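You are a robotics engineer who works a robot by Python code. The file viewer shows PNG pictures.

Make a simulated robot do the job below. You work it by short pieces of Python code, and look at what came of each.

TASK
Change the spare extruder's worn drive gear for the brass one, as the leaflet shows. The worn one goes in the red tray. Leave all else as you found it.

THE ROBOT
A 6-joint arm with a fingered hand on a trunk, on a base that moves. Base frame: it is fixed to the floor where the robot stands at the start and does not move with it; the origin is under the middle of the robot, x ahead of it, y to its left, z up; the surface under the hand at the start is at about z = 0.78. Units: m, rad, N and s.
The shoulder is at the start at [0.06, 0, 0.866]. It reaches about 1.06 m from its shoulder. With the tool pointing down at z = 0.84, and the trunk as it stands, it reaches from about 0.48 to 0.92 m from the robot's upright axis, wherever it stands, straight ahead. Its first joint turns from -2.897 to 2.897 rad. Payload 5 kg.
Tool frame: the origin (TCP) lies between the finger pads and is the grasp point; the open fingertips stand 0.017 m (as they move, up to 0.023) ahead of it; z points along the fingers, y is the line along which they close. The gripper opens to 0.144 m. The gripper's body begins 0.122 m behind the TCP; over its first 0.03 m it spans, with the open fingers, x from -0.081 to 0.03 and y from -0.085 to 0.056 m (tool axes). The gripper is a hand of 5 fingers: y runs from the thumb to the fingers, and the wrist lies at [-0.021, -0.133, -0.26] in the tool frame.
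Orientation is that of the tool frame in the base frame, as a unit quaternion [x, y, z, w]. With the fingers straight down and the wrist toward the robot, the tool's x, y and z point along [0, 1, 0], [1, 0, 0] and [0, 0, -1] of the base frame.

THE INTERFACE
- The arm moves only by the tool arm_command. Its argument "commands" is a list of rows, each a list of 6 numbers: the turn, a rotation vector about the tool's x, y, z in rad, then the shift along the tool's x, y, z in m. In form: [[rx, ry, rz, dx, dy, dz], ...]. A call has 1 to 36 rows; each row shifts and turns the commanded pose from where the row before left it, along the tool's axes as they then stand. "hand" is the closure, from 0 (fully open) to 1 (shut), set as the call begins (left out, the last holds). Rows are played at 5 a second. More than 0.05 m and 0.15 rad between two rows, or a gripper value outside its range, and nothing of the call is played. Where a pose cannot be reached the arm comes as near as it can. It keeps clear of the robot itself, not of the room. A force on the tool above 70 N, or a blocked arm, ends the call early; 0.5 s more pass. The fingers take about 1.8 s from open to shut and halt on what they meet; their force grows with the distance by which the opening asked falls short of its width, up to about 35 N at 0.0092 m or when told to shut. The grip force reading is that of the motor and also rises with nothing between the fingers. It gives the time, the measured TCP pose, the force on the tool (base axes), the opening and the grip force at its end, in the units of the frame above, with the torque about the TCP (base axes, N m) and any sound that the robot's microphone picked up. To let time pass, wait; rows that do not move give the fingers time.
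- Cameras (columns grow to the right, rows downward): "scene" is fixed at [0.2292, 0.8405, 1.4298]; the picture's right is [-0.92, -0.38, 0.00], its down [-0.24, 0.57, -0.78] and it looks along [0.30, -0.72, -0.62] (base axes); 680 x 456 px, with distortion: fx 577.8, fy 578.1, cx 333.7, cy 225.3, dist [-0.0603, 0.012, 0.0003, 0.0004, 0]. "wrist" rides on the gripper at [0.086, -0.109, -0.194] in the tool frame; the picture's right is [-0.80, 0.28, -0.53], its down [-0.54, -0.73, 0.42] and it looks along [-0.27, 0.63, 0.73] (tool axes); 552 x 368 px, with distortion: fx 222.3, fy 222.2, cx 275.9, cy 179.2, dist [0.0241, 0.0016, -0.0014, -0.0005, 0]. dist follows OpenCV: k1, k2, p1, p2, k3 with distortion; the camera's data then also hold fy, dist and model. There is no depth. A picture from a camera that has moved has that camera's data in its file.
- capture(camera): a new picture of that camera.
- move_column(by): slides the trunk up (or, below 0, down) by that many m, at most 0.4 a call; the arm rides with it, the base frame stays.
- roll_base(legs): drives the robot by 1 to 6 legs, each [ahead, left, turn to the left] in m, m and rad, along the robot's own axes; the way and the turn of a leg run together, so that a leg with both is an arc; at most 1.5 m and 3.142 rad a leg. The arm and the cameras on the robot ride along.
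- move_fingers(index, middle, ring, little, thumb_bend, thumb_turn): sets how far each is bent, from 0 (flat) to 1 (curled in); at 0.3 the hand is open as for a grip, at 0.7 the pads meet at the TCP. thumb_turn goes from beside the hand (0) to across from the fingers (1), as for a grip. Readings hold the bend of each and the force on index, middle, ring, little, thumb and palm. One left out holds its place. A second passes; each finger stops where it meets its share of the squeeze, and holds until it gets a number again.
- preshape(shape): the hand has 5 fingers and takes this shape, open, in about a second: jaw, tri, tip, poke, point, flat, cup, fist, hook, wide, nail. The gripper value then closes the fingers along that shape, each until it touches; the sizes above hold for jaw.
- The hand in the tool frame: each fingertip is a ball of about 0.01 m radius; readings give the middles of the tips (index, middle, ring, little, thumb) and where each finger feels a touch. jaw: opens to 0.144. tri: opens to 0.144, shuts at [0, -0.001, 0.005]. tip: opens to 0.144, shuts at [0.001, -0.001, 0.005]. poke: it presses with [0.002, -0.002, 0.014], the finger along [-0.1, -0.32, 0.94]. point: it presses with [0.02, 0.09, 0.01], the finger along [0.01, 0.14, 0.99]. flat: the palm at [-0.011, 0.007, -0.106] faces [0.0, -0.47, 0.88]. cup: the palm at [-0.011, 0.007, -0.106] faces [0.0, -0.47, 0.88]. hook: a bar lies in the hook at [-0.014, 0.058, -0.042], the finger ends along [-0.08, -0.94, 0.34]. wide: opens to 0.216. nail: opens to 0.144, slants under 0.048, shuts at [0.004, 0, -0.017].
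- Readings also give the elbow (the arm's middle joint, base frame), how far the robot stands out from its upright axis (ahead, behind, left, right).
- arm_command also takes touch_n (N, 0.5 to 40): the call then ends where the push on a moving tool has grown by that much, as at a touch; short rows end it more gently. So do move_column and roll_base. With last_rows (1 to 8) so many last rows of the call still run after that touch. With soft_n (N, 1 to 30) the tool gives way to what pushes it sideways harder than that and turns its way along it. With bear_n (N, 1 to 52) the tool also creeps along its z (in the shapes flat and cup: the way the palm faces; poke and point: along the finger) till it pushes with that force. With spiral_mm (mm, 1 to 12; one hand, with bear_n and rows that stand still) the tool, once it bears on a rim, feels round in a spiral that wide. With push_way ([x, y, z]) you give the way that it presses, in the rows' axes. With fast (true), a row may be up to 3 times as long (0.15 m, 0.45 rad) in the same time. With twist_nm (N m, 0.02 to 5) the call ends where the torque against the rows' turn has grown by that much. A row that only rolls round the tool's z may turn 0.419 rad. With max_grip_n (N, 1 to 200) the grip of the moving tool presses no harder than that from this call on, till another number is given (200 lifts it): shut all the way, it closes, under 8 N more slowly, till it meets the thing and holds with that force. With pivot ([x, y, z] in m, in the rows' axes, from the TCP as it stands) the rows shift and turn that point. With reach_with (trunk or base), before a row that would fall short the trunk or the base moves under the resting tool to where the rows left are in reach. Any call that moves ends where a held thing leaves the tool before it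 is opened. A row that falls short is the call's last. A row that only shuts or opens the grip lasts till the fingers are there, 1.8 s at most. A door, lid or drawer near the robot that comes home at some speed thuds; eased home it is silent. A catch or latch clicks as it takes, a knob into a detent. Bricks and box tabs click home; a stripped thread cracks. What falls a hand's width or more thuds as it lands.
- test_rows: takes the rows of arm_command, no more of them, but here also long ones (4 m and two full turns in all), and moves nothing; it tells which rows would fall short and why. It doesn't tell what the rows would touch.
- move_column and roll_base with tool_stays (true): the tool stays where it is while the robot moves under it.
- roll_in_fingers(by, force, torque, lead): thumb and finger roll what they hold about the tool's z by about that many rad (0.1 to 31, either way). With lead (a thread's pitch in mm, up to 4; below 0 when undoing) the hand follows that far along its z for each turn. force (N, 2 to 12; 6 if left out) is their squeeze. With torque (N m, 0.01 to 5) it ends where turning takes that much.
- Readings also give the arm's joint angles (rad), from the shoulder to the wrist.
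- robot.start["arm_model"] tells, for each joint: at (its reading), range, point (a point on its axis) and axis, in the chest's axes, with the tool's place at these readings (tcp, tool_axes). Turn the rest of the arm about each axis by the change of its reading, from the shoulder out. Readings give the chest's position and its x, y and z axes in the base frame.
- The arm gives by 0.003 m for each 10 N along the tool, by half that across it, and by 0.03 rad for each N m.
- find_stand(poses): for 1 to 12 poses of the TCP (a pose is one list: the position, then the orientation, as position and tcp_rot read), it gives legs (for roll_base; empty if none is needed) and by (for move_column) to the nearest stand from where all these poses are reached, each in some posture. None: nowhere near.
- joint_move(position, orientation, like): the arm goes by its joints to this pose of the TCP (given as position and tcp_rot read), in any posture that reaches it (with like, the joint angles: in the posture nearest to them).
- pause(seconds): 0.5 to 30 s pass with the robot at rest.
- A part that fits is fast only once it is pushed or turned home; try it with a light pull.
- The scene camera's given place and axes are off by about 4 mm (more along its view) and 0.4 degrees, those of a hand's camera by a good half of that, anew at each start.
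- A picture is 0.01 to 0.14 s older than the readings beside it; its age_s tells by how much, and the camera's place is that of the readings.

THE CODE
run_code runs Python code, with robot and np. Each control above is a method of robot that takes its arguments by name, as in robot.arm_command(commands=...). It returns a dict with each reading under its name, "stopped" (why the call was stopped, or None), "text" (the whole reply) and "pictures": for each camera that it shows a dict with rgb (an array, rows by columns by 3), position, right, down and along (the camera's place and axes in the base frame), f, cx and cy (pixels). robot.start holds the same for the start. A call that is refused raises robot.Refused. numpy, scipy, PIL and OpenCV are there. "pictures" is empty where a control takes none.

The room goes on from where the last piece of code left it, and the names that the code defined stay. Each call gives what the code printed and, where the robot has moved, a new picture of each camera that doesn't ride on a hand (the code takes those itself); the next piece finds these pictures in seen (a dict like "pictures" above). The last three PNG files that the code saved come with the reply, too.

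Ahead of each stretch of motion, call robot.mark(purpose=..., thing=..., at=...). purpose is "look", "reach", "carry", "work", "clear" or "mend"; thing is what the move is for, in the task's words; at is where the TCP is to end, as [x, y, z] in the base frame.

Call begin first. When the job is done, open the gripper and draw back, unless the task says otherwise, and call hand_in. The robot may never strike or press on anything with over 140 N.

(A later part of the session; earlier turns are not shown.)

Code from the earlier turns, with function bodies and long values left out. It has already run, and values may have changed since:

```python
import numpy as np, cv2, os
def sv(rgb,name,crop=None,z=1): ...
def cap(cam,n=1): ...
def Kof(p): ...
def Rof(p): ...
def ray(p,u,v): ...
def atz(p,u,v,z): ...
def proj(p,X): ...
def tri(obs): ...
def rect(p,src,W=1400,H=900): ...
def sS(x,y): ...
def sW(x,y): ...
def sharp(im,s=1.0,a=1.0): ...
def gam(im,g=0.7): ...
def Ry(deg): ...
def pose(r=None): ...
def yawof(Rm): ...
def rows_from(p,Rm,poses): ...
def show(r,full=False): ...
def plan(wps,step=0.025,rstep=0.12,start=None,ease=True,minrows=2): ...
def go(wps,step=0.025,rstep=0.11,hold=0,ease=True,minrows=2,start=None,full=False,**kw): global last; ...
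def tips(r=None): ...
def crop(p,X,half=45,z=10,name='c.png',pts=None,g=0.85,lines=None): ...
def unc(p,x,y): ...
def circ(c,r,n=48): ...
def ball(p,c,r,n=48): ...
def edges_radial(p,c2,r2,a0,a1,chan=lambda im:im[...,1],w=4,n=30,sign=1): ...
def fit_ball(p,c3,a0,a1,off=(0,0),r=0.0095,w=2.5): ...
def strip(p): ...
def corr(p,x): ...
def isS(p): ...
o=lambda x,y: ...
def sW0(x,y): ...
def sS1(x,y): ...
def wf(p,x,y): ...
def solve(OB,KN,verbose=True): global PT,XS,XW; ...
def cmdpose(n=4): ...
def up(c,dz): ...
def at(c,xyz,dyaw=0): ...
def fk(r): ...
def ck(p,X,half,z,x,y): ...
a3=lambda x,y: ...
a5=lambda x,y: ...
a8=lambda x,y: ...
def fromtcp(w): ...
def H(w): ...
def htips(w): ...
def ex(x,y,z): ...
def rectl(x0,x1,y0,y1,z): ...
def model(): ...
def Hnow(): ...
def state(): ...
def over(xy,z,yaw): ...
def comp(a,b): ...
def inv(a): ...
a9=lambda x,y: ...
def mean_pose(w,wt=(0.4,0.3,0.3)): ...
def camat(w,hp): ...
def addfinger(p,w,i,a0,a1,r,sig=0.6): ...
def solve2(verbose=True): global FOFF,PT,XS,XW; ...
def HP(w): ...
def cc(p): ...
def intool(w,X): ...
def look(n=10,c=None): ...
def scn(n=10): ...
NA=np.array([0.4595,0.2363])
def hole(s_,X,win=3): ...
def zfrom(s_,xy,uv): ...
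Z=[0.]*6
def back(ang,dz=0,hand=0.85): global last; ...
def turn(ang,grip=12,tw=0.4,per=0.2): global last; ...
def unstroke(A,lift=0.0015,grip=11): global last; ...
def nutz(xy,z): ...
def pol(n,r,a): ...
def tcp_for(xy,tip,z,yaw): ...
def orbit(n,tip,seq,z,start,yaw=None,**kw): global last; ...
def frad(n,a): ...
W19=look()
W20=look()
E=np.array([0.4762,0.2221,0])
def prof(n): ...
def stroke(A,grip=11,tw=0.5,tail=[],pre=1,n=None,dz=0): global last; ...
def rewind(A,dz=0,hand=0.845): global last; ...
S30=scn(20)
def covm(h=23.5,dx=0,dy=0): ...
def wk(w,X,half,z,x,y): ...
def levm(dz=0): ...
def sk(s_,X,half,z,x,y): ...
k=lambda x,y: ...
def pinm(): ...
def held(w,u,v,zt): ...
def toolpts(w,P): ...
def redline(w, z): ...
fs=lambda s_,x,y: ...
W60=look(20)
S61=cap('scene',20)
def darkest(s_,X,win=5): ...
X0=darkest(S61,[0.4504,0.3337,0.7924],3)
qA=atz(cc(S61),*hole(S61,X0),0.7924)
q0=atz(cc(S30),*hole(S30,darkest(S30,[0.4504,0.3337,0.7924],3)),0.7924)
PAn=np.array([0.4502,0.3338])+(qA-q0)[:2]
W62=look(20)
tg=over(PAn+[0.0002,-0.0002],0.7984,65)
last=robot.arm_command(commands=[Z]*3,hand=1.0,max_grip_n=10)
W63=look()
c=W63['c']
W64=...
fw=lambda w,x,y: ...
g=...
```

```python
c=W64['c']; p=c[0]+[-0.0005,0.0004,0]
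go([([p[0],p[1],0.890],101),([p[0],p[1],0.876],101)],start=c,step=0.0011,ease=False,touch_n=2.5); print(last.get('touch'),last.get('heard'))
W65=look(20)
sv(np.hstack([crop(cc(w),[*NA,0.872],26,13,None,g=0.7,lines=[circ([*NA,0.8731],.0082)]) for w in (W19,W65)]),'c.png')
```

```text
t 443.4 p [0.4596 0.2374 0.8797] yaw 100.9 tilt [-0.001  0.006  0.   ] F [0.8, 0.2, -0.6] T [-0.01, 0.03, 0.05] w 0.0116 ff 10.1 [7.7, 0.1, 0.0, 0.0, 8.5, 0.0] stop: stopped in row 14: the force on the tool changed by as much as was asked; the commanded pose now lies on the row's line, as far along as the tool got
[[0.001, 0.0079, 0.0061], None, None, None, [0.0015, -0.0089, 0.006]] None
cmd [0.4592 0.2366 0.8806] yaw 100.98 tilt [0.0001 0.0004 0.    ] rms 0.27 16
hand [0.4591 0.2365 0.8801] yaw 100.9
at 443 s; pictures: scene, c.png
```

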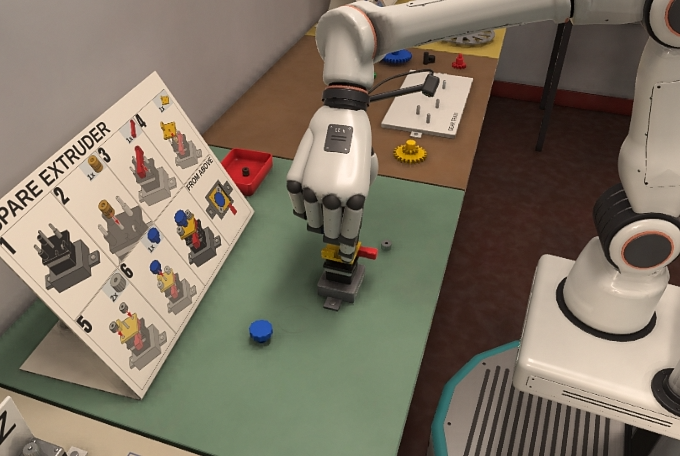

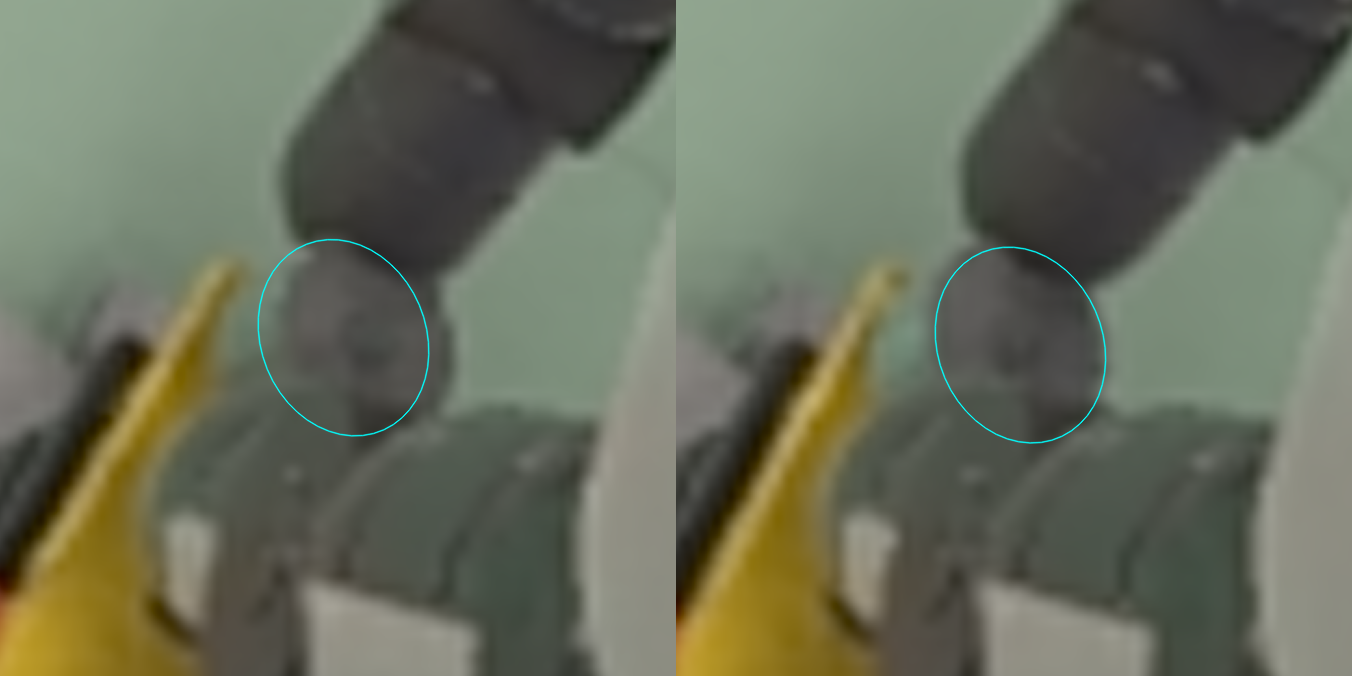

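```python
robot.mark(purpose='work',thing='near thumb nut',at=[*NA,0.876])
A=np.radians(47)
rows=[[0,0,0.02,0,0,0.0018]]+[[0,0,float((A-0.02)*x),0,0,0] for x in prof(5)]+[Z,Z]
last=robot.arm_command(commands=rows,twist_nm=0.25); show(last); print(last.get('mean force'),last.get('touch'),last.get('heard'))
last=robot.arm_command(commands=[Z,Z],hand=0.855); show(last)
zA=nutz(NA,0.8733)
W66=look(); crop(cc(W66),[*NA,0.872],26,16,'c.png',g=0.7,lines=[circ([*NA,0.8731],.0082)]); crop(cc(cap('scene',10)),[*NA,0.868],16,22,'s.png',g=0.7,lines=[circ([*NA,0.8731],.0082)]);
```

```text
t 445.0 p [0.4597 0.2374 0.8792] yaw 54.0 tilt [-0.003  0.003 -0.   ] F [1.6, -0.5, 2.1] T [-0.07, 0.02, 0.01] w 0.0115 ff 10.6 [8.6, 0.0, 0.0, 0.0, 8.9, 0.0] stop: None
[1.26, -1.25, 1.4] [[-0.0005, 0.008, 0.0052], None, None, None, [-0.0001, -0.0084, 0.0058]] None
t 446.7 p [0.4597 0.2379 0.878 ] yaw 54.1 tilt [-0.003  0.005 -0.   ] F [0.1, 0.2, 0.8] T [0.0, 0.02, 0.01] w 0.0206 ff 0.0 [0.0, 0.0, 0.0, 0.0, 0.1, 0.0] stop: None
   nut [348.3404 248.6056] 0.87317
cmd [0.4592 0.2366 0.8788] yaw 54.01 tilt [0.0002 0.     0.    ] rms 0.25 16
hand [0.4595 0.2368 0.8788] yaw 54.1
at 447 s; pictures: scene, c.png, s.png
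```

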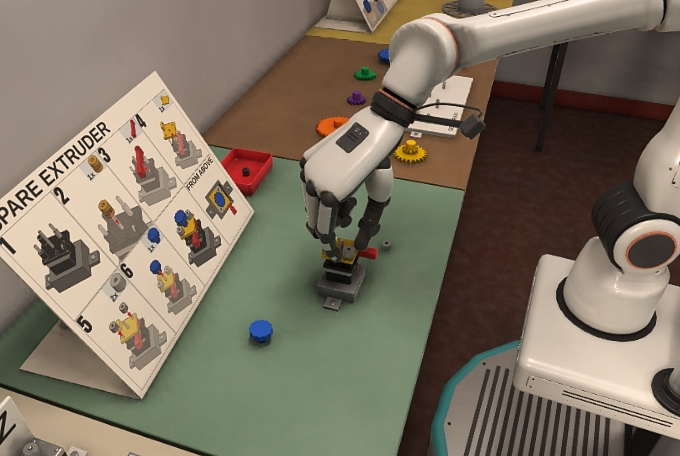

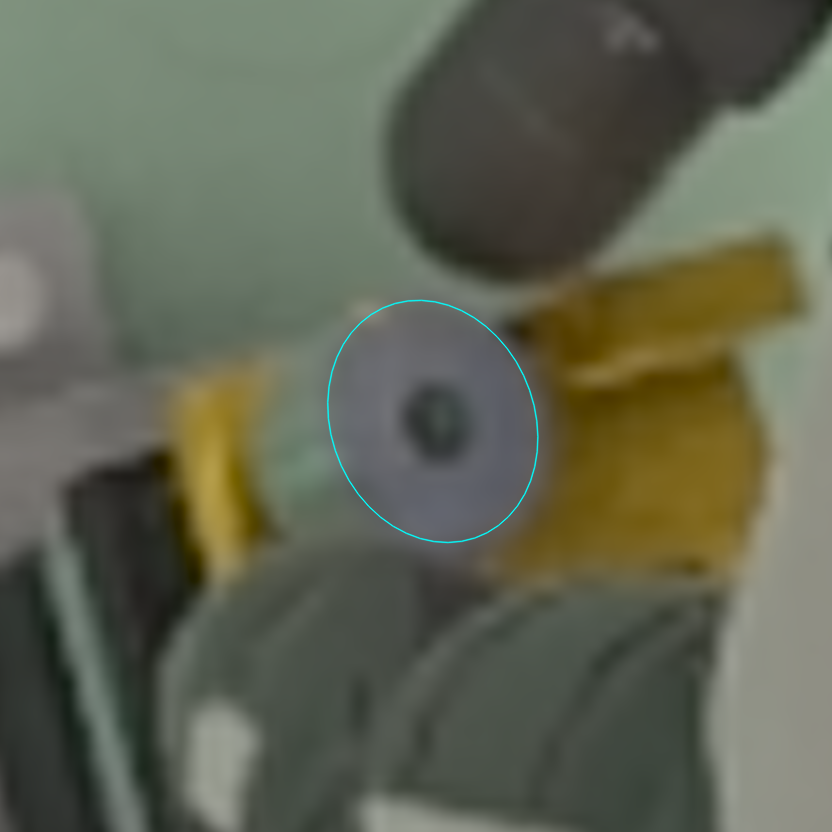

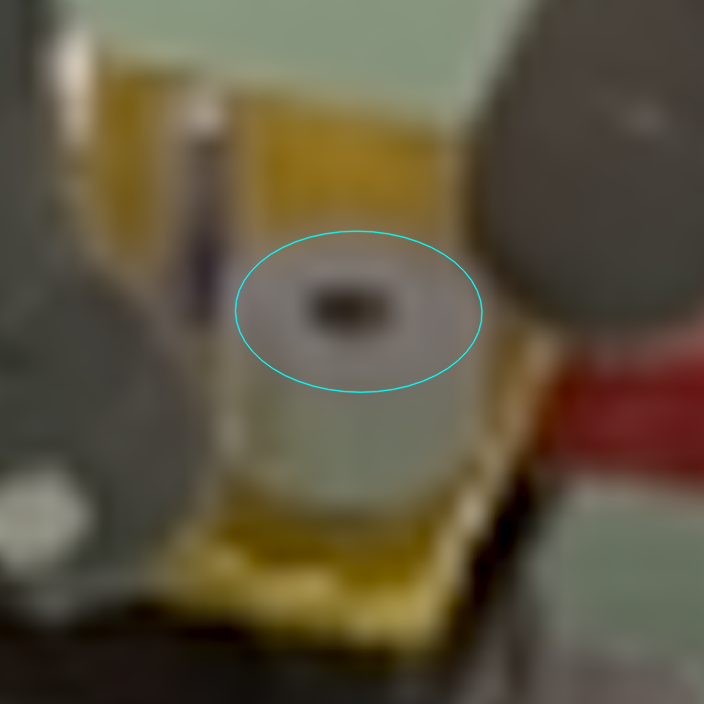

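```python
c=W66['c']
last=robot.arm_command(commands=plan([([*NA,0.8778],102.5)],start=c,rstep=0.12)); show(last)
A=np.radians(49.5)
def onstroke(A,push=0,grip=11,tw=0.3,n=None,pre=1):
    global last
    n=n or int(np.ceil(A/0.22))
    rows=[Z]*pre+([[0,0,0.02,0,0,push]] if push else [])+[[0,0,float((A-(0.02 if push else 0))*x),0,0,0] for x in prof(n)]
    last=robot.arm_command(commands=rows,hand=1.0,max_grip_n=grip,twist_nm=tw)
    print('t',last['time_s'],'F',last['contact_force'],'T',last['torque'],'w',last['width'],'yaw %.0f'%yawof(pose()[1]),[t for t in last.get('touch',[]) if t],last.get('heard'),last['stopped'])
for i in range(6):
    onstroke(A,push=0.0015)
    zA=nutz(NA,min(zA,0.8733))
    if last['stopped'] or i==5: break
    rewind(-A,-0.0014,hand=0.855)
```

```text
t 449.2 p [0.4599 0.2362 0.8777] yaw 102.4 tilt [0.003 0.006 0.   ] F [-0.1, -0.2, 0.4] T [-0.02, 0.0, -0.01] w 0.0206 ff 0.1 [0.1, 0.1, 0.0, 0.0, 0.3, 0.0] stop: None
t 451.3 F [0.7, 0.9, 1.0] T [0.02, -0.02, -0.01] w 0.0153 yaw 53 [[-0.0005, 0.009, 0.0052], [0.0012, -0.0079, 0.0036]] None None
   nut [348.2962 248.7294] 0.87293
t 455.9 F [1.0, 0.5, 0.7] T [0.02, -0.02, 0.01] w 0.0149 yaw 53 [[0.0011, 0.0069, 0.0046], [-0.0001, -0.009, 0.0028]] None None
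   nut [348.5509 248.79  ] 0.87281
t 460.2 F [0.7, -3.7, 1.6] T [0.0, -0.02, 0.03] w 0.01 yaw 53 [[0.0013, 0.0084, 0.0054], [0.0002, -0.0093, 0.0041]] None None
   nut [348.472  248.7831] 0.87283
t 464.8 F [0.3, -1.3, 1.7] T [0.02, 0.02, 0.0] w 0.0085 yaw 53 [[-0.0003, 0.0077, 0.0063], [-0.0006, -0.0088, 0.0045]] None None
   nut [348.4674 248.8107] 0.87277
t 469.4 F [1.3, -0.2, -0.4] T [0.01, -0.03, 0.01] w 0.0105 yaw 53 [[0.0007, 0.0077, 0.0057], [-0.0006, -0.0091, 0.0043]] None None
   nut [338.0803 257.4715] 0.85584
t 474.0 F [0.8, -3.3, 1.2] T [0.01, 0.0, 0.03] w 0.0139 yaw 53 [[0.0013, 0.0081, 0.0044], [0.0001, -0.0092, 0.0038]] None None
   nut [  4.6367 258.8642] 0.85308
at 474 s; pictures: scene
```

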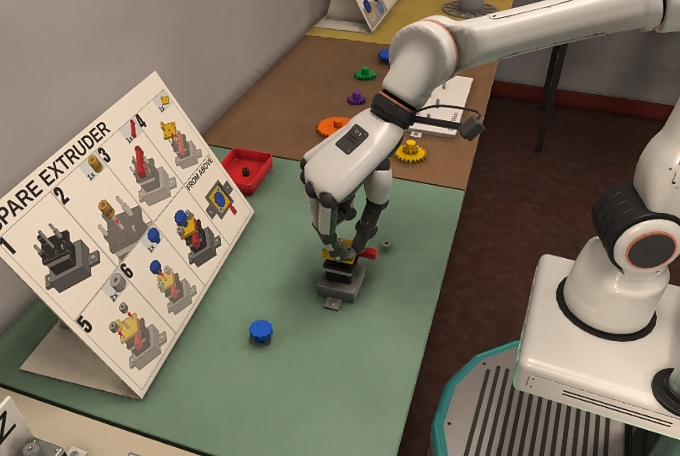

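```python
last=robot.arm_command(commands=[Z],hand=0.855); show(last)
zA=nutz(NA,0.8725); crop(cc(cap('scene',10)),[*NA,0.868],16,22,'s.png',g=0.7,lines=[circ([*NA,0.8731],.0082)]); c=cmdpose()
```

```text
t 475.3 p [0.4588 0.2376 0.8762] yaw 52.9 tilt [-0.004 -0.001  0.   ] F [0.6, -0.6, -0.1] T [0.0, 0.01, 0.0] w 0.0183 ff 0.1 [0.0, 0.0, 0.0, 0.0, 0.0, 0.0] stop: None
   nut [348.6921 249.0039] 0.8724
cmd [0.4595 0.2366 0.8756] yaw 52.96 tilt [ 0.      0.0001 -0.    ] rms 0.27 16
at 475 s; pictures: scene, s.png
```

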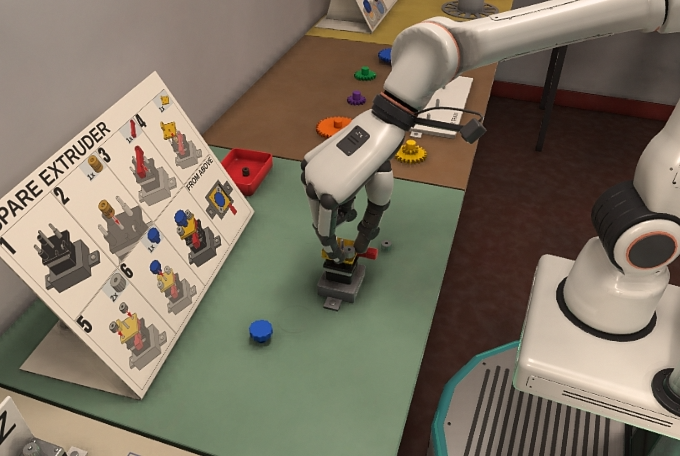

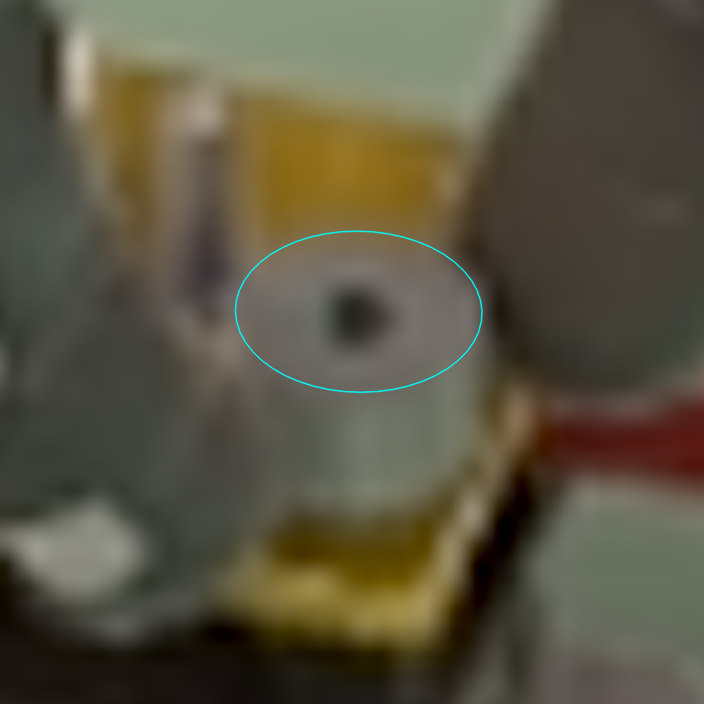

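```python
import inspect
show(last)
print(cmdpose())
```

```text
t 475.3 p [0.4588 0.2376 0.8762] yaw 52.9 tilt [-0.004 -0.001  0.   ] F [0.6, -0.6, -0.1] T [0.0, 0.01, 0.0] w 0.0183 ff 0.1 [0.0, 0.0, 0.0, 0.0, 0.0, 0.0] stop: None
cmd [0.4595 0.2366 0.8756] yaw 52.96 tilt [ 0.      0.0001 -0.    ] rms 0.27 16
(array([0.4595, 0.2366, 0.8756]), Rotation.from_matrix(array([[-0.7982,  0.6024, -0.0001],
                            [ 0.6024,  0.7982,  0.    ],
                            [ 0.0001, -0.    , -1.    ]])))
at 475 s; pictures: scene
```

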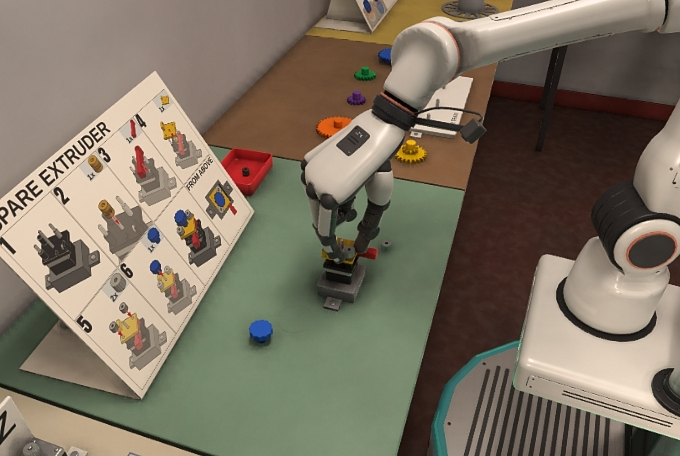

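```python
A=np.radians(49.5)
robot.mark(purpose='work',thing='near thumb nut',at=[0.4595,0.2366,0.8756])
zg=0.8724
for i in range(6):
    rewind(-A,dz=(-0.0003 if i==0 else 0),hand=0.855)
    onstroke(A)
    if last['stopped']: break
last=robot.arm_command(commands=[Z],hand=0.855); show(last)
zg=nutz(NA,0.8717)
```

```text
t 478.9 F [0.0, -0.5, 0.1] T [0.01, -0.01, 0.05] w 0.0094 yaw 53 [[-0.0002, 0.0082, 0.0058], [0.0003, -0.0094, 0.005]] None None
t 483.1 F [1.6, -0.4, -0.8] T [0.02, -0.06, 0.04] w 0.0107 yaw 53 [[0.0002, 0.007, 0.0051], [0.0016, -0.0094, 0.0047]] None None
t 487.5 F [1.0, -1.0, -0.2] T [0.01, -0.05, -0.03] w 0.0123 yaw 53 [[0.0009, 0.0082, 0.0049], [0.001, -0.0095, 0.0046]] None None
t 491.8 F [1.2, -1.3, 0.1] T [0.0, -0.04, 0.02] w 0.0103 yaw 53 [[0.001, 0.0072, 0.0063], [-0.0002, -0.0105, 0.0044]] None None
t 496.0 F [1.1, -0.4, 0.1] T [-0.01, 0.0, 0.04] w 0.0105 yaw 53 [[0.0013, 0.0071, 0.0053], [-0.0004, -0.0102, 0.0034]] None None
t 500.5 F [1.1, -0.8, -0.5] T [-0.05, -0.02, 0.04] w 0.0123 yaw 53 [[0.0007, 0.0079, 0.006], [0.0014, -0.0087, 0.0042]] None None
t 501.8 p [0.4594 0.2356 0.8763] yaw 53.3 tilt [0.004 0.001 0.   ] F [0.5, -0.8, 0.0] T [-0.03, 0.0, 0.0] w 0.0197 ff 0.0 [0.0, 0.0, 0.1, 0.0, 0.0, 0.0] stop: None
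   nut [348.5613 249.2998] 0.87183
at 502 s; pictures: scene
```

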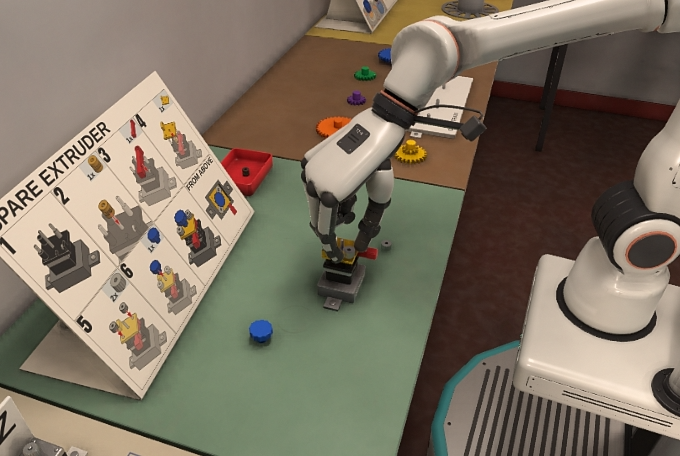

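```python
def rewind0(A,hand=0.855,dz=0):
    # fingers already open
    global last
    n=int(np.ceil(abs(A)/0.26)); rows=[[0,0,float(A*x),0,0,0] for x in prof(n)]
    if dz:
        a=np.sign(A)*min(0.14,abs(rows[0][2])); rows[1][2]+=rows[0][2]-a; rows[0]=[0,0,float(a),0,0,dz]
    last=robot.arm_command(commands=rows,hand=hand)
for i in range(9):
    (rewind0(-A) if i==0 else rewind(-A,hand=0.855))
    onstroke(A)
    if last['stopped']: break
last=robot.arm_command(commands=[Z],hand=0.855); show(last)
zg=nutz(NA,0.8708)
```

```text
t 505.3 F [1.3, 1.1, -0.4] T [0.0, -0.03, -0.02] w 0.0088 yaw 53 [[0.0007, 0.0063, 0.0065], [0.0015, -0.0083, 0.0045]] None None
t 509.7 F [-0.5, -1.9, 1.0] T [-0.02, 0.01, -0.01] w 0.0102 yaw 53 [[0.0014, 0.0081, 0.0061], [0.0001, -0.0086, 0.0052]] None None
t 514.1 F [1.0, -0.4, -0.5] T [-0.01, 0.0, 0.02] w 0.0123 yaw 53 [[0.0014, 0.0069, 0.0054], [0.0005, -0.0099, 0.0047]] None None
t 519.3 F [1.8, 0.4, -1.0] T [0.01, -0.01, 0.01] w 0.013 yaw 53 [[0.0014, 0.0076, 0.0066], [0.0012, -0.0082, 0.0037]] None None
t 523.2 F [0.7, -1.0, -0.3] T [-0.01, -0.03, 0.01] w 0.0144 yaw 53 [[0.0011, 0.0084, 0.0044], [-0.0006, -0.0088, 0.0041]] None None
t 528.0 F [-1.1, -3.1, -0.3] T [0.0, -0.01, 0.04] w 0.0152 yaw 53 [[0.0014, 0.0082, 0.0049], [0.001, -0.0093, 0.0041]] None None
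t 532.1 F [-0.6, -0.4, 0.2] T [0.0, -0.04, 0.03] w 0.0107 yaw 53 [[-0.0005, 0.0079, 0.0065], [-0.0003, -0.0088, 0.004]] None None
t 536.2 F [1.1, -0.9, -0.1] T [-0.01, 0.03, 0.01] w 0.0156 yaw 53 [[-0.0001, 0.0084, 0.0045], [-0.0005, -0.0077, 0.0052]] None None
t 540.7 F [0.8, -0.2, -1.0] T [-0.03, 0.01, 0.02] w 0.0122 yaw 53 [[0.0015, 0.0079, 0.005], [-0.0008, -0.0093, 0.0051]] None None
t 542.2 p [0.459  0.2372 0.8761] yaw 52.9 tilt [ 0.002 -0.001  0.   ] F [0.6, -0.6, 0.2] T [0.01, -0.02, -0.02] w 0.0236 ff 0.1 [0.1, 0.1, 0.0, 0.0, 0.0, 0.1] stop: None
   nut [348.5132 249.6792] 0.87109
at 542 s; pictures: scene
```

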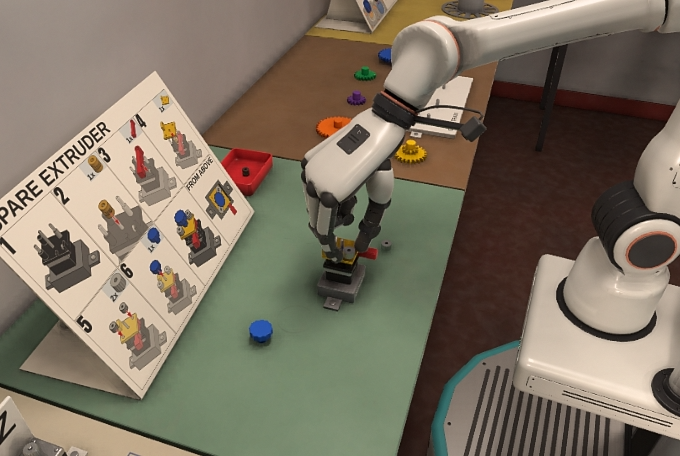

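```python
for i in range(10):
    (rewind0(-A) if i==0 else rewind(-A,hand=0.855))
    onstroke(A,tw=0.2)
    if last['stopped'] or last['torque'][2]>0.08: break
else:
    last=robot.arm_command(commands=[Z],hand=0.855); show(last)
    zg=nutz(NA,0.8702)
print(i)
```

```text
t 545.5 F [1.8, -0.4, -0.2] T [0.03, -0.01, 0.03] w 0.0149 yaw 53 [[0.0007, 0.0093, 0.0057], [-0.0004, -0.0074, 0.0049]] None None
t 549.9 F [-1.6, 1.6, 0.4] T [0.01, -0.03, 0.01] w 0.0152 yaw 53 [[0.0009, 0.0076, 0.0053], [0.0009, -0.0082, 0.0041]] None None
t 553.9 F [0.3, 0.9, -0.2] T [-0.01, -0.02, 0.05] w 0.0134 yaw 53 [[0.001, 0.008, 0.0053], [0.0006, -0.0091, 0.0049]] None None
t 558.1 F [1.5, 0.0, -0.3] T [-0.01, 0.0, 0.02] w 0.0116 yaw 53 [[0.001, 0.0066, 0.0057], [0.0008, -0.0087, 0.0053]] None None
t 562.3 F [0.2, 0.5, -0.1] T [0.02, 0.02, 0.01] w 0.0158 yaw 53 [[0.0004, 0.008, 0.005], [0.0, -0.0091, 0.0053]] None None
t 566.3 F [0.3, 2.7, -0.2] T [0.0, 0.0, -0.04] w 0.0106 yaw 53 [[0.0009, 0.0085, 0.006], [-0.0001, -0.0093, 0.0054]] None None
t 570.7 F [0.9, -1.8, -0.5] T [-0.02, 0.0, 0.03] w 0.0101 yaw 53 [[0.0013, 0.0093, 0.0056], [-0.0005, -0.0079, 0.0061]] None None
t 575.2 F [0.1, -0.8, 2.1] T [0.02, 0.03, 0.04] w 0.009 yaw 53 [[0.0011, 0.0073, 0.0059], [-0.0008, -0.0091, 0.005]] None None
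t 579.9 F [1.3, 0.1, -0.1] T [-0.02, 0.01, 0.02] w 0.0139 yaw 53 [[0.0011, 0.0081, 0.0057], [0.0006, -0.0089, 0.0062]] None None
t 584.2 F [0.5, -1.9, -0.6] T [0.01, 0.0, 0.03] w 0.0109 yaw 53 [[0.0011, 0.0079, 0.007], [0.0004, -0.0083, 0.0053]] None None
t 585.7 p [0.4585 0.2363 0.8754] yaw 53.1 tilt [0.003 0.001 0.   ] F [0.0, -0.1, 1.1] T [-0.02, -0.02, 0.0] w 0.0206 ff 0.2 [0.0, 0.1, 0.0, 0.1, 0.0, 0.1] stop: None
   nut [348.4907 250.234 ] 0.87002
9
at 586 s; pictures: scene
```

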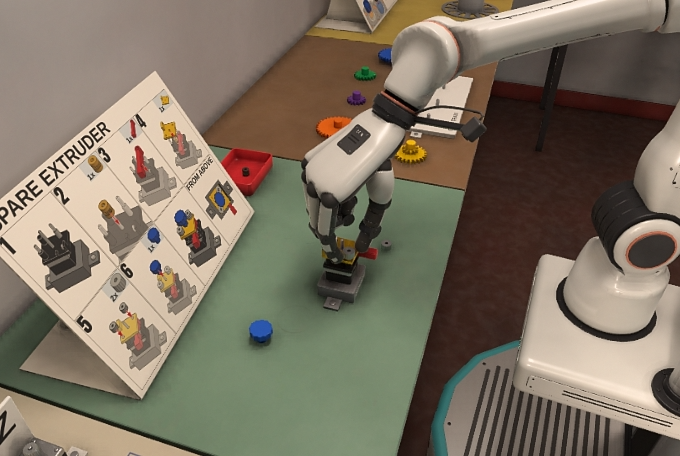

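```python
for i in range(4):
    (rewind0(-A) if i==0 else rewind(-A,hand=0.855))
    onstroke(A,tw=0.14)
    if last['stopped'] or last['torque'][2]>0.07: break
print(i); print(last['text'])
```

```text
t 589.2 F [0.9, 1.3, 0.4] T [-0.05, 0.01, 0.06] w 0.0119 yaw 53 [[-0.0003, 0.008, 0.0063], [0.0003, -0.0085, 0.0052]] None None
t 593.0 F [-2.8, 2.5, -0.1] T [-0.02, 0.05, 0.07] w 0.0128 yaw 53 [[0.0011, 0.0083, 0.006], [-0.0025, -0.0097, 0.0053]] None None
t 597.2 F [-1.4, 1.7, 1.2] T [-0.02, 0.11, 0.12] w 0.0126 yaw 53 [[-0.0012, 0.0083, 0.0066], [-0.002, -0.01, 0.0057]] None None
2
time_s: 597.2
position: [0.4599, 0.2381, 0.8754]
tcp_rot: [0.318, 0.948, 0.001, -0.002]
contact_force: [-1.4, 1.7, 1.2]
torque: [-0.02, 0.11, 0.12]
width: 0.0126
finger_force: 11.2
shape: tip
bend: [0.67, 1.0, 1.0, 1.0, 0.66, 1.0]
finger forces: [12.6, 0.0, 0.0, 0.1, 11.3, 0.0]
fingertips: [[0.0026, 0.0141, 0.0059], [-0.0116, -0.0034, -0.083], [-0.0344, -0.0073, -0.0929], [-0.0524, -0.0071, -0.0997], [-0.0041, -0.0186, 0.0039]]
touch: [[-0.0012, 0.0083, 0.0066], -, -, -, [-0.002, -0.01, 0.0057]]
joint angles: [-0.333, -0.243, 0.0, 2.11, 0.26, 0.913, -1.1]
elbow: [0.0129, -0.0128, 1.2202]
joints allow a turn about the tool's z of: [4.363, -1.571]
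trunk travel left (down, up): [-0.275, 0.315]
robot x, y, heading: [-0.0011, 0.0001, 0.002]
stands out: [0.55, 0.319, 0.319, 0.319]
chest position: [0.0012, 0.0002, 0.8657]
chest axes: [[1.0, 0.0, -0.0002], [0.0, 1.0, -0.0009], [0.0002, 0.0009, 1.0]]
at 597 s; pictures: scene
```

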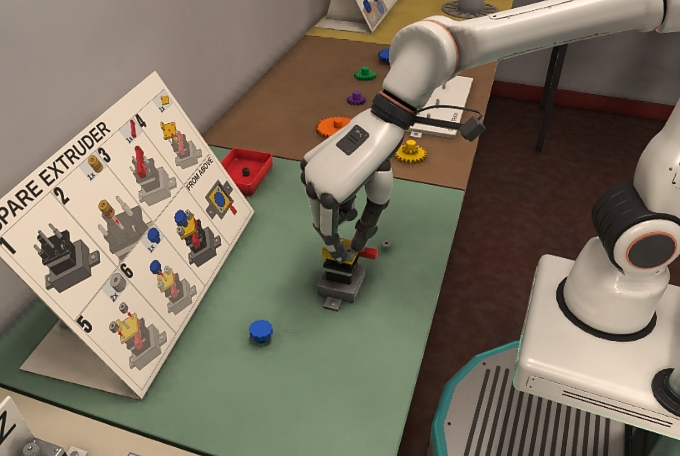

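```python
r=robot.pause(seconds=0.6); print(r['text']); last=r
c=cmdpose()
w=look('wA_tight',c)
sv(w['rgb'],'a.png',2) if False else None
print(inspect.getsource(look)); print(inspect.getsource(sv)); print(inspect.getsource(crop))
```

```text
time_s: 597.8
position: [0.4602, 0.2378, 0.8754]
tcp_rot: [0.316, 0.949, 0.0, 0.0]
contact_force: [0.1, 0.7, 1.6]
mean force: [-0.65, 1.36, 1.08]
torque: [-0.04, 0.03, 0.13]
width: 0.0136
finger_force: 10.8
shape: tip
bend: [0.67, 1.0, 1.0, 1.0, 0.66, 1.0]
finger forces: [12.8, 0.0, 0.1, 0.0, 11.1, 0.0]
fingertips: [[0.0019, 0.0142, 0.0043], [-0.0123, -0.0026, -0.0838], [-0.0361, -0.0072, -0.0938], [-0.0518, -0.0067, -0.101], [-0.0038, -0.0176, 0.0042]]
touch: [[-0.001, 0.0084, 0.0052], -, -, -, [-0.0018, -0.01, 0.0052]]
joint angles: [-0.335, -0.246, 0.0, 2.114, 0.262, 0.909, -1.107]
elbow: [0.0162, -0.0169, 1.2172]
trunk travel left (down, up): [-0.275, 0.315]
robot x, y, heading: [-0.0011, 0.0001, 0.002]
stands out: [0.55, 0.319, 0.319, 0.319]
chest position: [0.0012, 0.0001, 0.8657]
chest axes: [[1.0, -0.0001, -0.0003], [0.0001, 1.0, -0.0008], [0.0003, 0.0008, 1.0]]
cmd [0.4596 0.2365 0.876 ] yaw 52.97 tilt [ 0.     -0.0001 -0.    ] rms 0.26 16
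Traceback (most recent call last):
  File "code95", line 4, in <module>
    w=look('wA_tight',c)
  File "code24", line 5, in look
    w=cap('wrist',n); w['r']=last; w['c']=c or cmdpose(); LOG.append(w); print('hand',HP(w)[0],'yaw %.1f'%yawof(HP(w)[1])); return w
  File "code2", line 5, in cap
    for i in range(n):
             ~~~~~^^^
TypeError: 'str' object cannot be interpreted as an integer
at 598 s; pictures: scene
```

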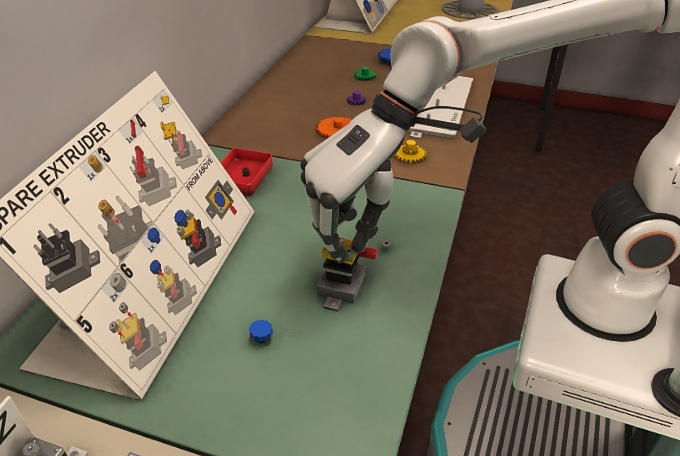

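```python
w=look(6,c); WAt=w
crop(cc(w),[*NA,0.866],0.03,8,'a.png') if False else None
```

```text
hand [0.4595 0.2371 0.876 ] yaw 53.1
(p, X, half=45, z=10, name='c.png', pts=None, g=0.85, lines=None)
at 598 s; pictures: none, as the robot has not moved
```

```python
crop(cc(w),[*NA,0.866],45,10,'a.png')
s=scn(10); crop(cc(s),[*E,0.86],45,10,'b.png')
```

```text
Traceback (most recent call last):
  File "code97", line 3, in <module>
    s=scn(10); crop(cc(s),[*E,0.86],45,10,'b.png')
               ~~~~^^^^^^^^^^^^^^^^^^^^^^^^^^^^^^^
  File "code6", line 25, in crop
    u,v=proj(p,X)[0]; x0,y0=int(round(u))-half,int(round(v))-half
        ~~~~^^^^^
  File "code2", line 18, in proj
    X=np.atleast_2d(np.array(X,float)); Xc=(X-p['position'])@Rof(p)
                                            ~^~~~~~~~~~~~~~
ValueError: operands could not be broadcast together with shapes (1,4) (3,)
at 598 s; pictures: a.png
```

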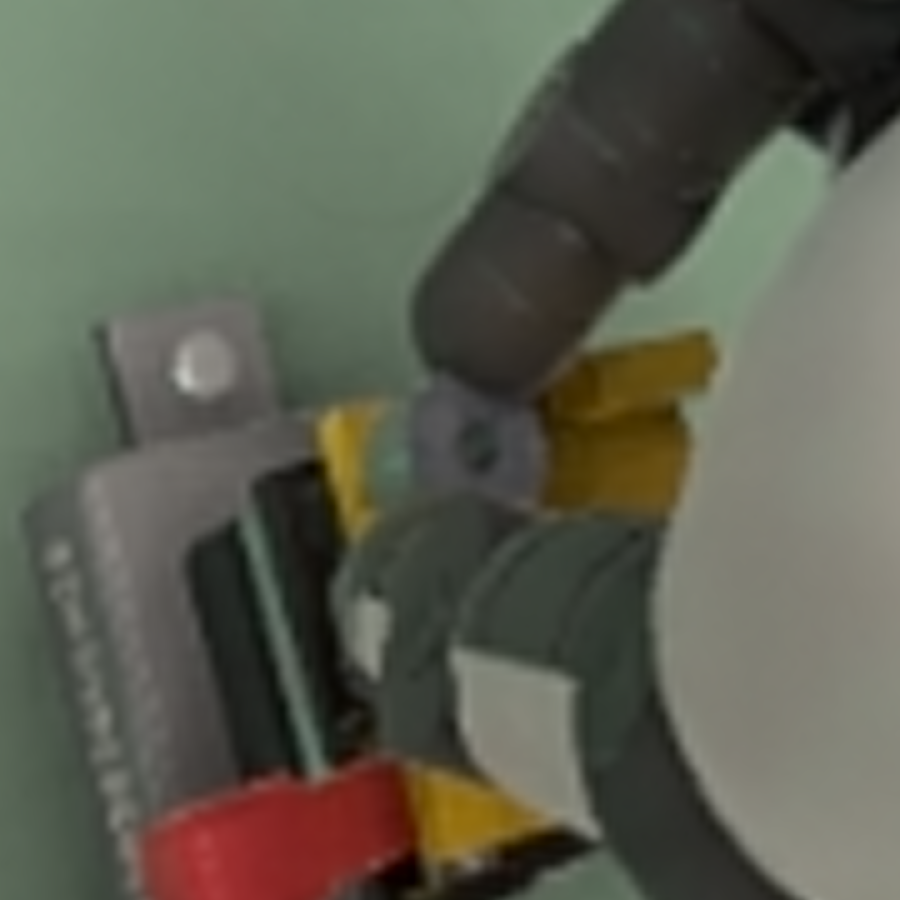

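```python
A2=np.radians(30)
rewind(-A2,hand=0.855); show(last)
z=None
onstroke(A2,tw=0.15,n=5); print(last['text'])
```

```text
t 599.7 p [0.4598 0.2364 0.8759] yaw 83.2 tilt [ 0.006 -0.002 -0.   ] F [-0.1, 0.0, -0.7] T [0.02, 0.0, 0.02] w 0.0214 ff 0.1 [0.1, 0.0, 0.0, 0.0, 0.0, 0.0] stop: None
t 602.0 F [-1.2, 1.0, 0.5] T [0.03, 0.05, 0.17] w 0.0101 yaw 53 [[-0.0011, 0.008, 0.0058], [-0.001, -0.0103, 0.0055]] None None
time_s: 602.0
position: [0.4588, 0.2369, 0.876]
tcp_rot: [0.314, 0.949, 0.001, 0.0]
contact_force: [-1.2, 1.0, 0.5]
torque: [0.03, 0.05, 0.17]
width: 0.0101
finger_force: 10.8
shape: tip
bend: [0.67, 1.0, 1.0, 1.0, 0.67, 1.0]
finger forces: [13.0, 0.0, 0.1, 0.0, 12.5, 0.0]
fingertips: [[0.0021, 0.0146, 0.0062], [-0.0118, -0.0027, -0.0838], [-0.0355, -0.0061, -0.0938], [-0.0526, -0.0078, -0.1001], [-0.0052, -0.018, 0.0041]]
touch: [[-0.0011, 0.008, 0.0058], -, -, -, [-0.001, -0.0103, 0.0055]]
joint angles: [-0.335, -0.246, 0.0, 2.114, 0.262, 0.909, -1.108]
elbow: [0.0154, -0.016, 1.2188]
joints allow a turn about the tool's z of: [4.363, -1.571]
trunk travel left (down, up): [-0.275, 0.315]
robot x, y, heading: [-0.0011, 0.0001, 0.002]
stands out: [0.549, 0.319, 0.319, 0.319]
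chest position: [0.0012, 0.0002, 0.8657]
chest axes: [[1.0, 0.0001, -0.0002], [-0.0001, 1.0, -0.0009], [0.0002, 0.0009, 1.0]]
at 602 s; pictures: scene
```

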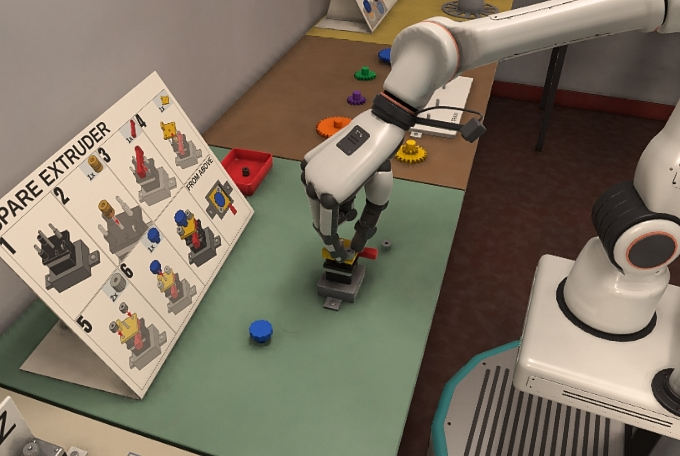

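```python
robot.mark(purpose='clear',thing='near thumb nut',at=[0.4595,0.2366,0.905])
last=robot.arm_command(commands=[Z],hand=0.855); show(last)
zg=nutz(NA,0.8699)
c=cmdpose()
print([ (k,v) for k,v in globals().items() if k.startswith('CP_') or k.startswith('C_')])
```

```text
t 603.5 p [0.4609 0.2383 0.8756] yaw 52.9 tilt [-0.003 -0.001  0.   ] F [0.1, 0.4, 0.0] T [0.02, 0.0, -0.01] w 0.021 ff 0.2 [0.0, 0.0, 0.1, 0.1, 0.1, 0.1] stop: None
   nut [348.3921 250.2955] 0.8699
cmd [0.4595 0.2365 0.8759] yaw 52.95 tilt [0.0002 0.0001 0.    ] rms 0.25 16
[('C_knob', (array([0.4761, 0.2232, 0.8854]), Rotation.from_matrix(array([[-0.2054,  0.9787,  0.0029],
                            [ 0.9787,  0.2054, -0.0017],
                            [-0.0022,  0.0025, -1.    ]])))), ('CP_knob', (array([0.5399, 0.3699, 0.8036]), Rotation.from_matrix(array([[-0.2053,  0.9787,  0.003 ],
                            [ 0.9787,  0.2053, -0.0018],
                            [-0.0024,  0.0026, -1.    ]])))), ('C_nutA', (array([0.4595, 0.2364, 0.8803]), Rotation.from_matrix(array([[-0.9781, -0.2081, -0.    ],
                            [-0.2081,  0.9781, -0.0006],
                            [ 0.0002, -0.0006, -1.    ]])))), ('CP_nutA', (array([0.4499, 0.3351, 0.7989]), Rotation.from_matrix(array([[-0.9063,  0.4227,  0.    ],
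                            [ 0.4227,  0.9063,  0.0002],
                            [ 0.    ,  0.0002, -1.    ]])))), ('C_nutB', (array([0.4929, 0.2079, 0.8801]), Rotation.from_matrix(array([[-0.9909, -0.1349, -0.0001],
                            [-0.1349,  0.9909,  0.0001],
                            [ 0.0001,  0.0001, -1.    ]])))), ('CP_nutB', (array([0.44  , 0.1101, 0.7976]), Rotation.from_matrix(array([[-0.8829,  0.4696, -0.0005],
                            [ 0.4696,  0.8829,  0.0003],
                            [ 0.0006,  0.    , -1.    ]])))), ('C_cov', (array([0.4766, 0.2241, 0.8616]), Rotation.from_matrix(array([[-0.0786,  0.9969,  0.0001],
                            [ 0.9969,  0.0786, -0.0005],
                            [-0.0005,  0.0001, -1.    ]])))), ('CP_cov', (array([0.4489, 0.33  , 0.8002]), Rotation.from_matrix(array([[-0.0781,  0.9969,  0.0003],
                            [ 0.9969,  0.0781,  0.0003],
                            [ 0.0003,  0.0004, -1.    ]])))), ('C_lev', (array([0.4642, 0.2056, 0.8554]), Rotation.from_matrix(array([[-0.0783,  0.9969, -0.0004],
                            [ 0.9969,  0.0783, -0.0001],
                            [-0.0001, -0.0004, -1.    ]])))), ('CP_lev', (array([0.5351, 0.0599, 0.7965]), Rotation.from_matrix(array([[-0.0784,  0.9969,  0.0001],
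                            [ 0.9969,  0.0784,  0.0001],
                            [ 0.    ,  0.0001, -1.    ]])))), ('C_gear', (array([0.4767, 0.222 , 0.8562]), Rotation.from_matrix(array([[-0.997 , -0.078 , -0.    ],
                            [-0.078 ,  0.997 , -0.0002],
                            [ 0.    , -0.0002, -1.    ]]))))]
at 604 s; pictures: scene
```

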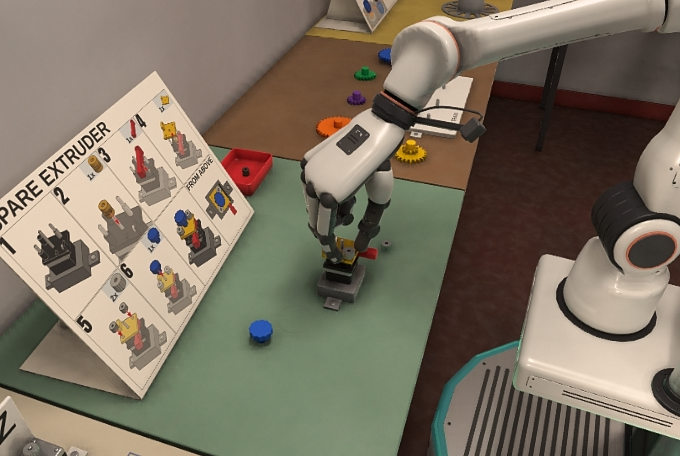

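```python
NBm=np.array([0.4401,0.1100])
tgt=over(NBm,0.822,62)
robot.mark(purpose='reach',thing='far thumb nut',at=[float(x) for x in over(NBm,0.7984,62)])
go([([0.4595,0.2365,0.900],53),([0.456,0.215,0.912],54),([0.444,0.135,0.900],60),([tgt[0],tgt[1]+0.001,0.86],62),(tgt,62)],start=c,step=0.02,hand=0.845)
c=cmdpose()
w=look(6,c); WB0=w
crop(cc(w),[*NBm,0.79],45,10,'a.png',lines=[circ([*NBm,0.7923],0.00825)] )
s=scn(10); crop(cc(s),[*NBm,0.79],40,10,'b.png',lines=[circ([*NBm,0.7923],0.00825)])
```

```text
t 606.8 p [0.4392 0.1097 0.8215] yaw 61.6 tilt [-0.001  0.004 -0.   ] F [0.4, 0.1, -0.5] T [-0.01, 0.0, 0.06] w 0.0213 ff 0.1 [0.0, 0.0, 0.1, 0.1, 0.0, 0.0] stop: None
cmd [0.4408 0.1099 0.822 ] yaw 62.00 tilt [0.0003 0.     0.    ] rms 0.26 16
hand [0.4395 0.1097 0.8218] yaw 61.8
at 607 s; pictures: scene, a.png, b.png
```

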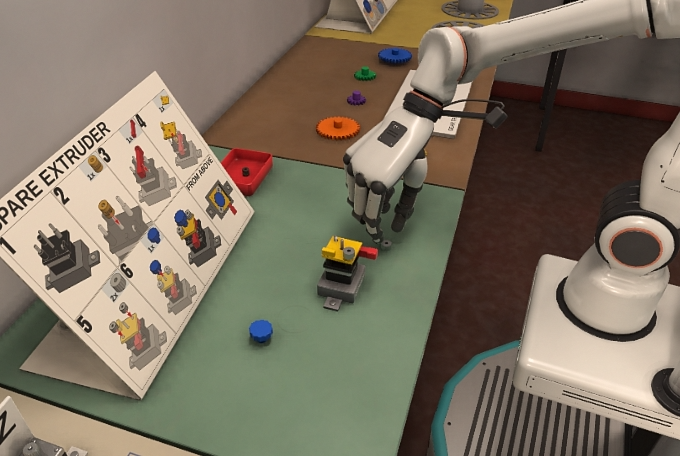

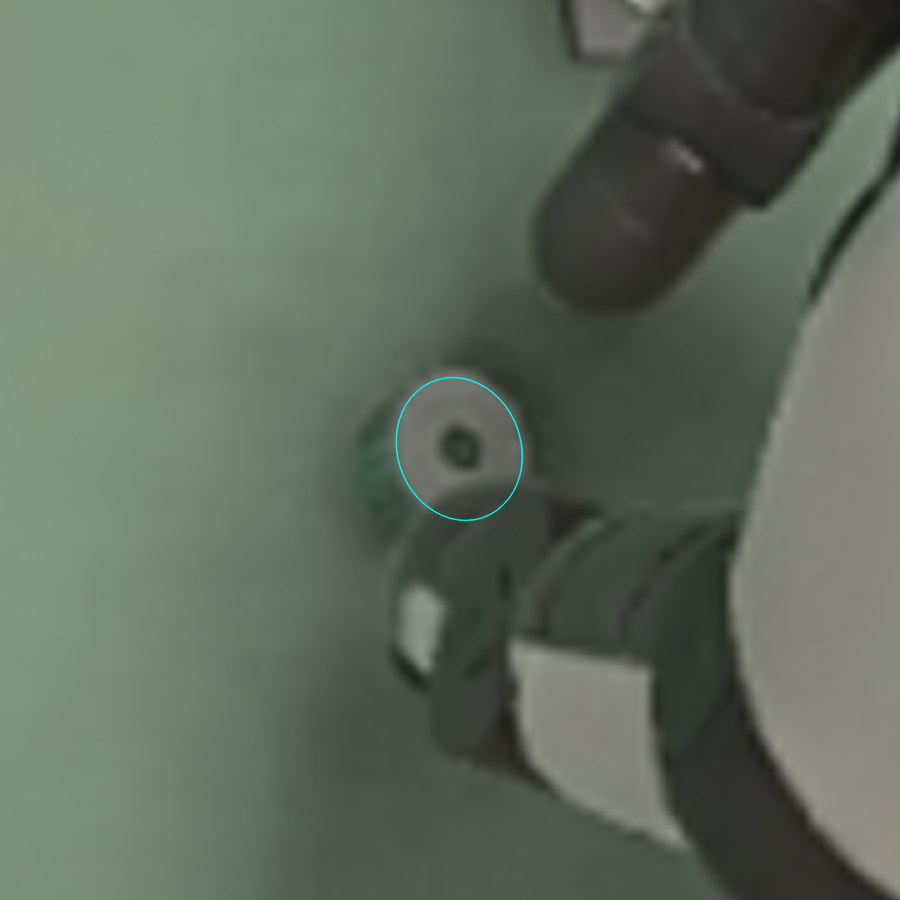

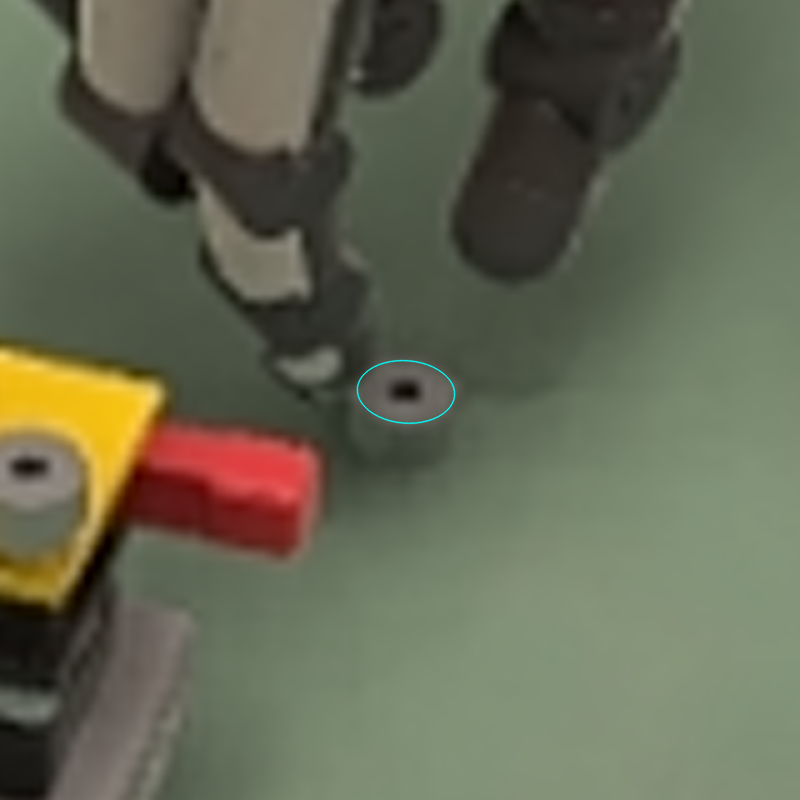

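```python
go([([0.4406,0.1100,0.7984],62)],start=c,step=0.008,hand=0.83,touch_n=4)
last=robot.arm_command(commands=[Z,Z],hand=1.0,max_grip_n=10); show(last); print(last['touch'],last['fingertips'])
c=cmdpose()
w=look(6,c); WB1=w
crop(cc(w),[*NBm,0.79],45,10,'a.png',lines=[circ([*NBm,0.7923],0.00825)] )
s=scn(10); crop(cc(s),[*NBm,0.79],40,10,'b.png',lines=[circ([*NBm,0.7923],0.00825)])
```

```text
t 608.2 p [0.4388 0.1098 0.7977] yaw 62.1 tilt [-0.001  0.002 -0.   ] F [1.1, -0.5, -0.4] T [-0.01, 0.01, 0.0] w 0.0227 ff 0.1 [0.0, 0.0, 0.0, 0.1, 0.1, 0.1] stop: None
t 609.7 p [0.4387 0.1096 0.798 ] yaw 62.2 tilt [-0.003  0.005 -0.   ] F [-0.9, -0.7, 1.2] T [0.0, 0.0, -0.02] w 0.0109 ff 10.6 [9.1, 0.0, 0.0, 0.0, 9.3, 0.0] stop: None
[[0.0008, 0.0067, 0.0057], None, None, None, [0.0014, -0.0097, 0.0059]] [[0.0002, 0.0137, 0.0054], [-0.0117, -0.0063, -0.0783], [-0.0354, -0.0092, -0.0879], [-0.0516, -0.0091, -0.0956], [-0.0004, -0.0171, 0.0041]]
cmd [0.4406 0.1099 0.7986] yaw 61.99 tilt [-0.0001  0.0002 -0.    ] rms 0.27 16
hand [0.4396 0.11   0.7986] yaw 62.1
at 610 s; pictures: scene, a.png, b.png
```

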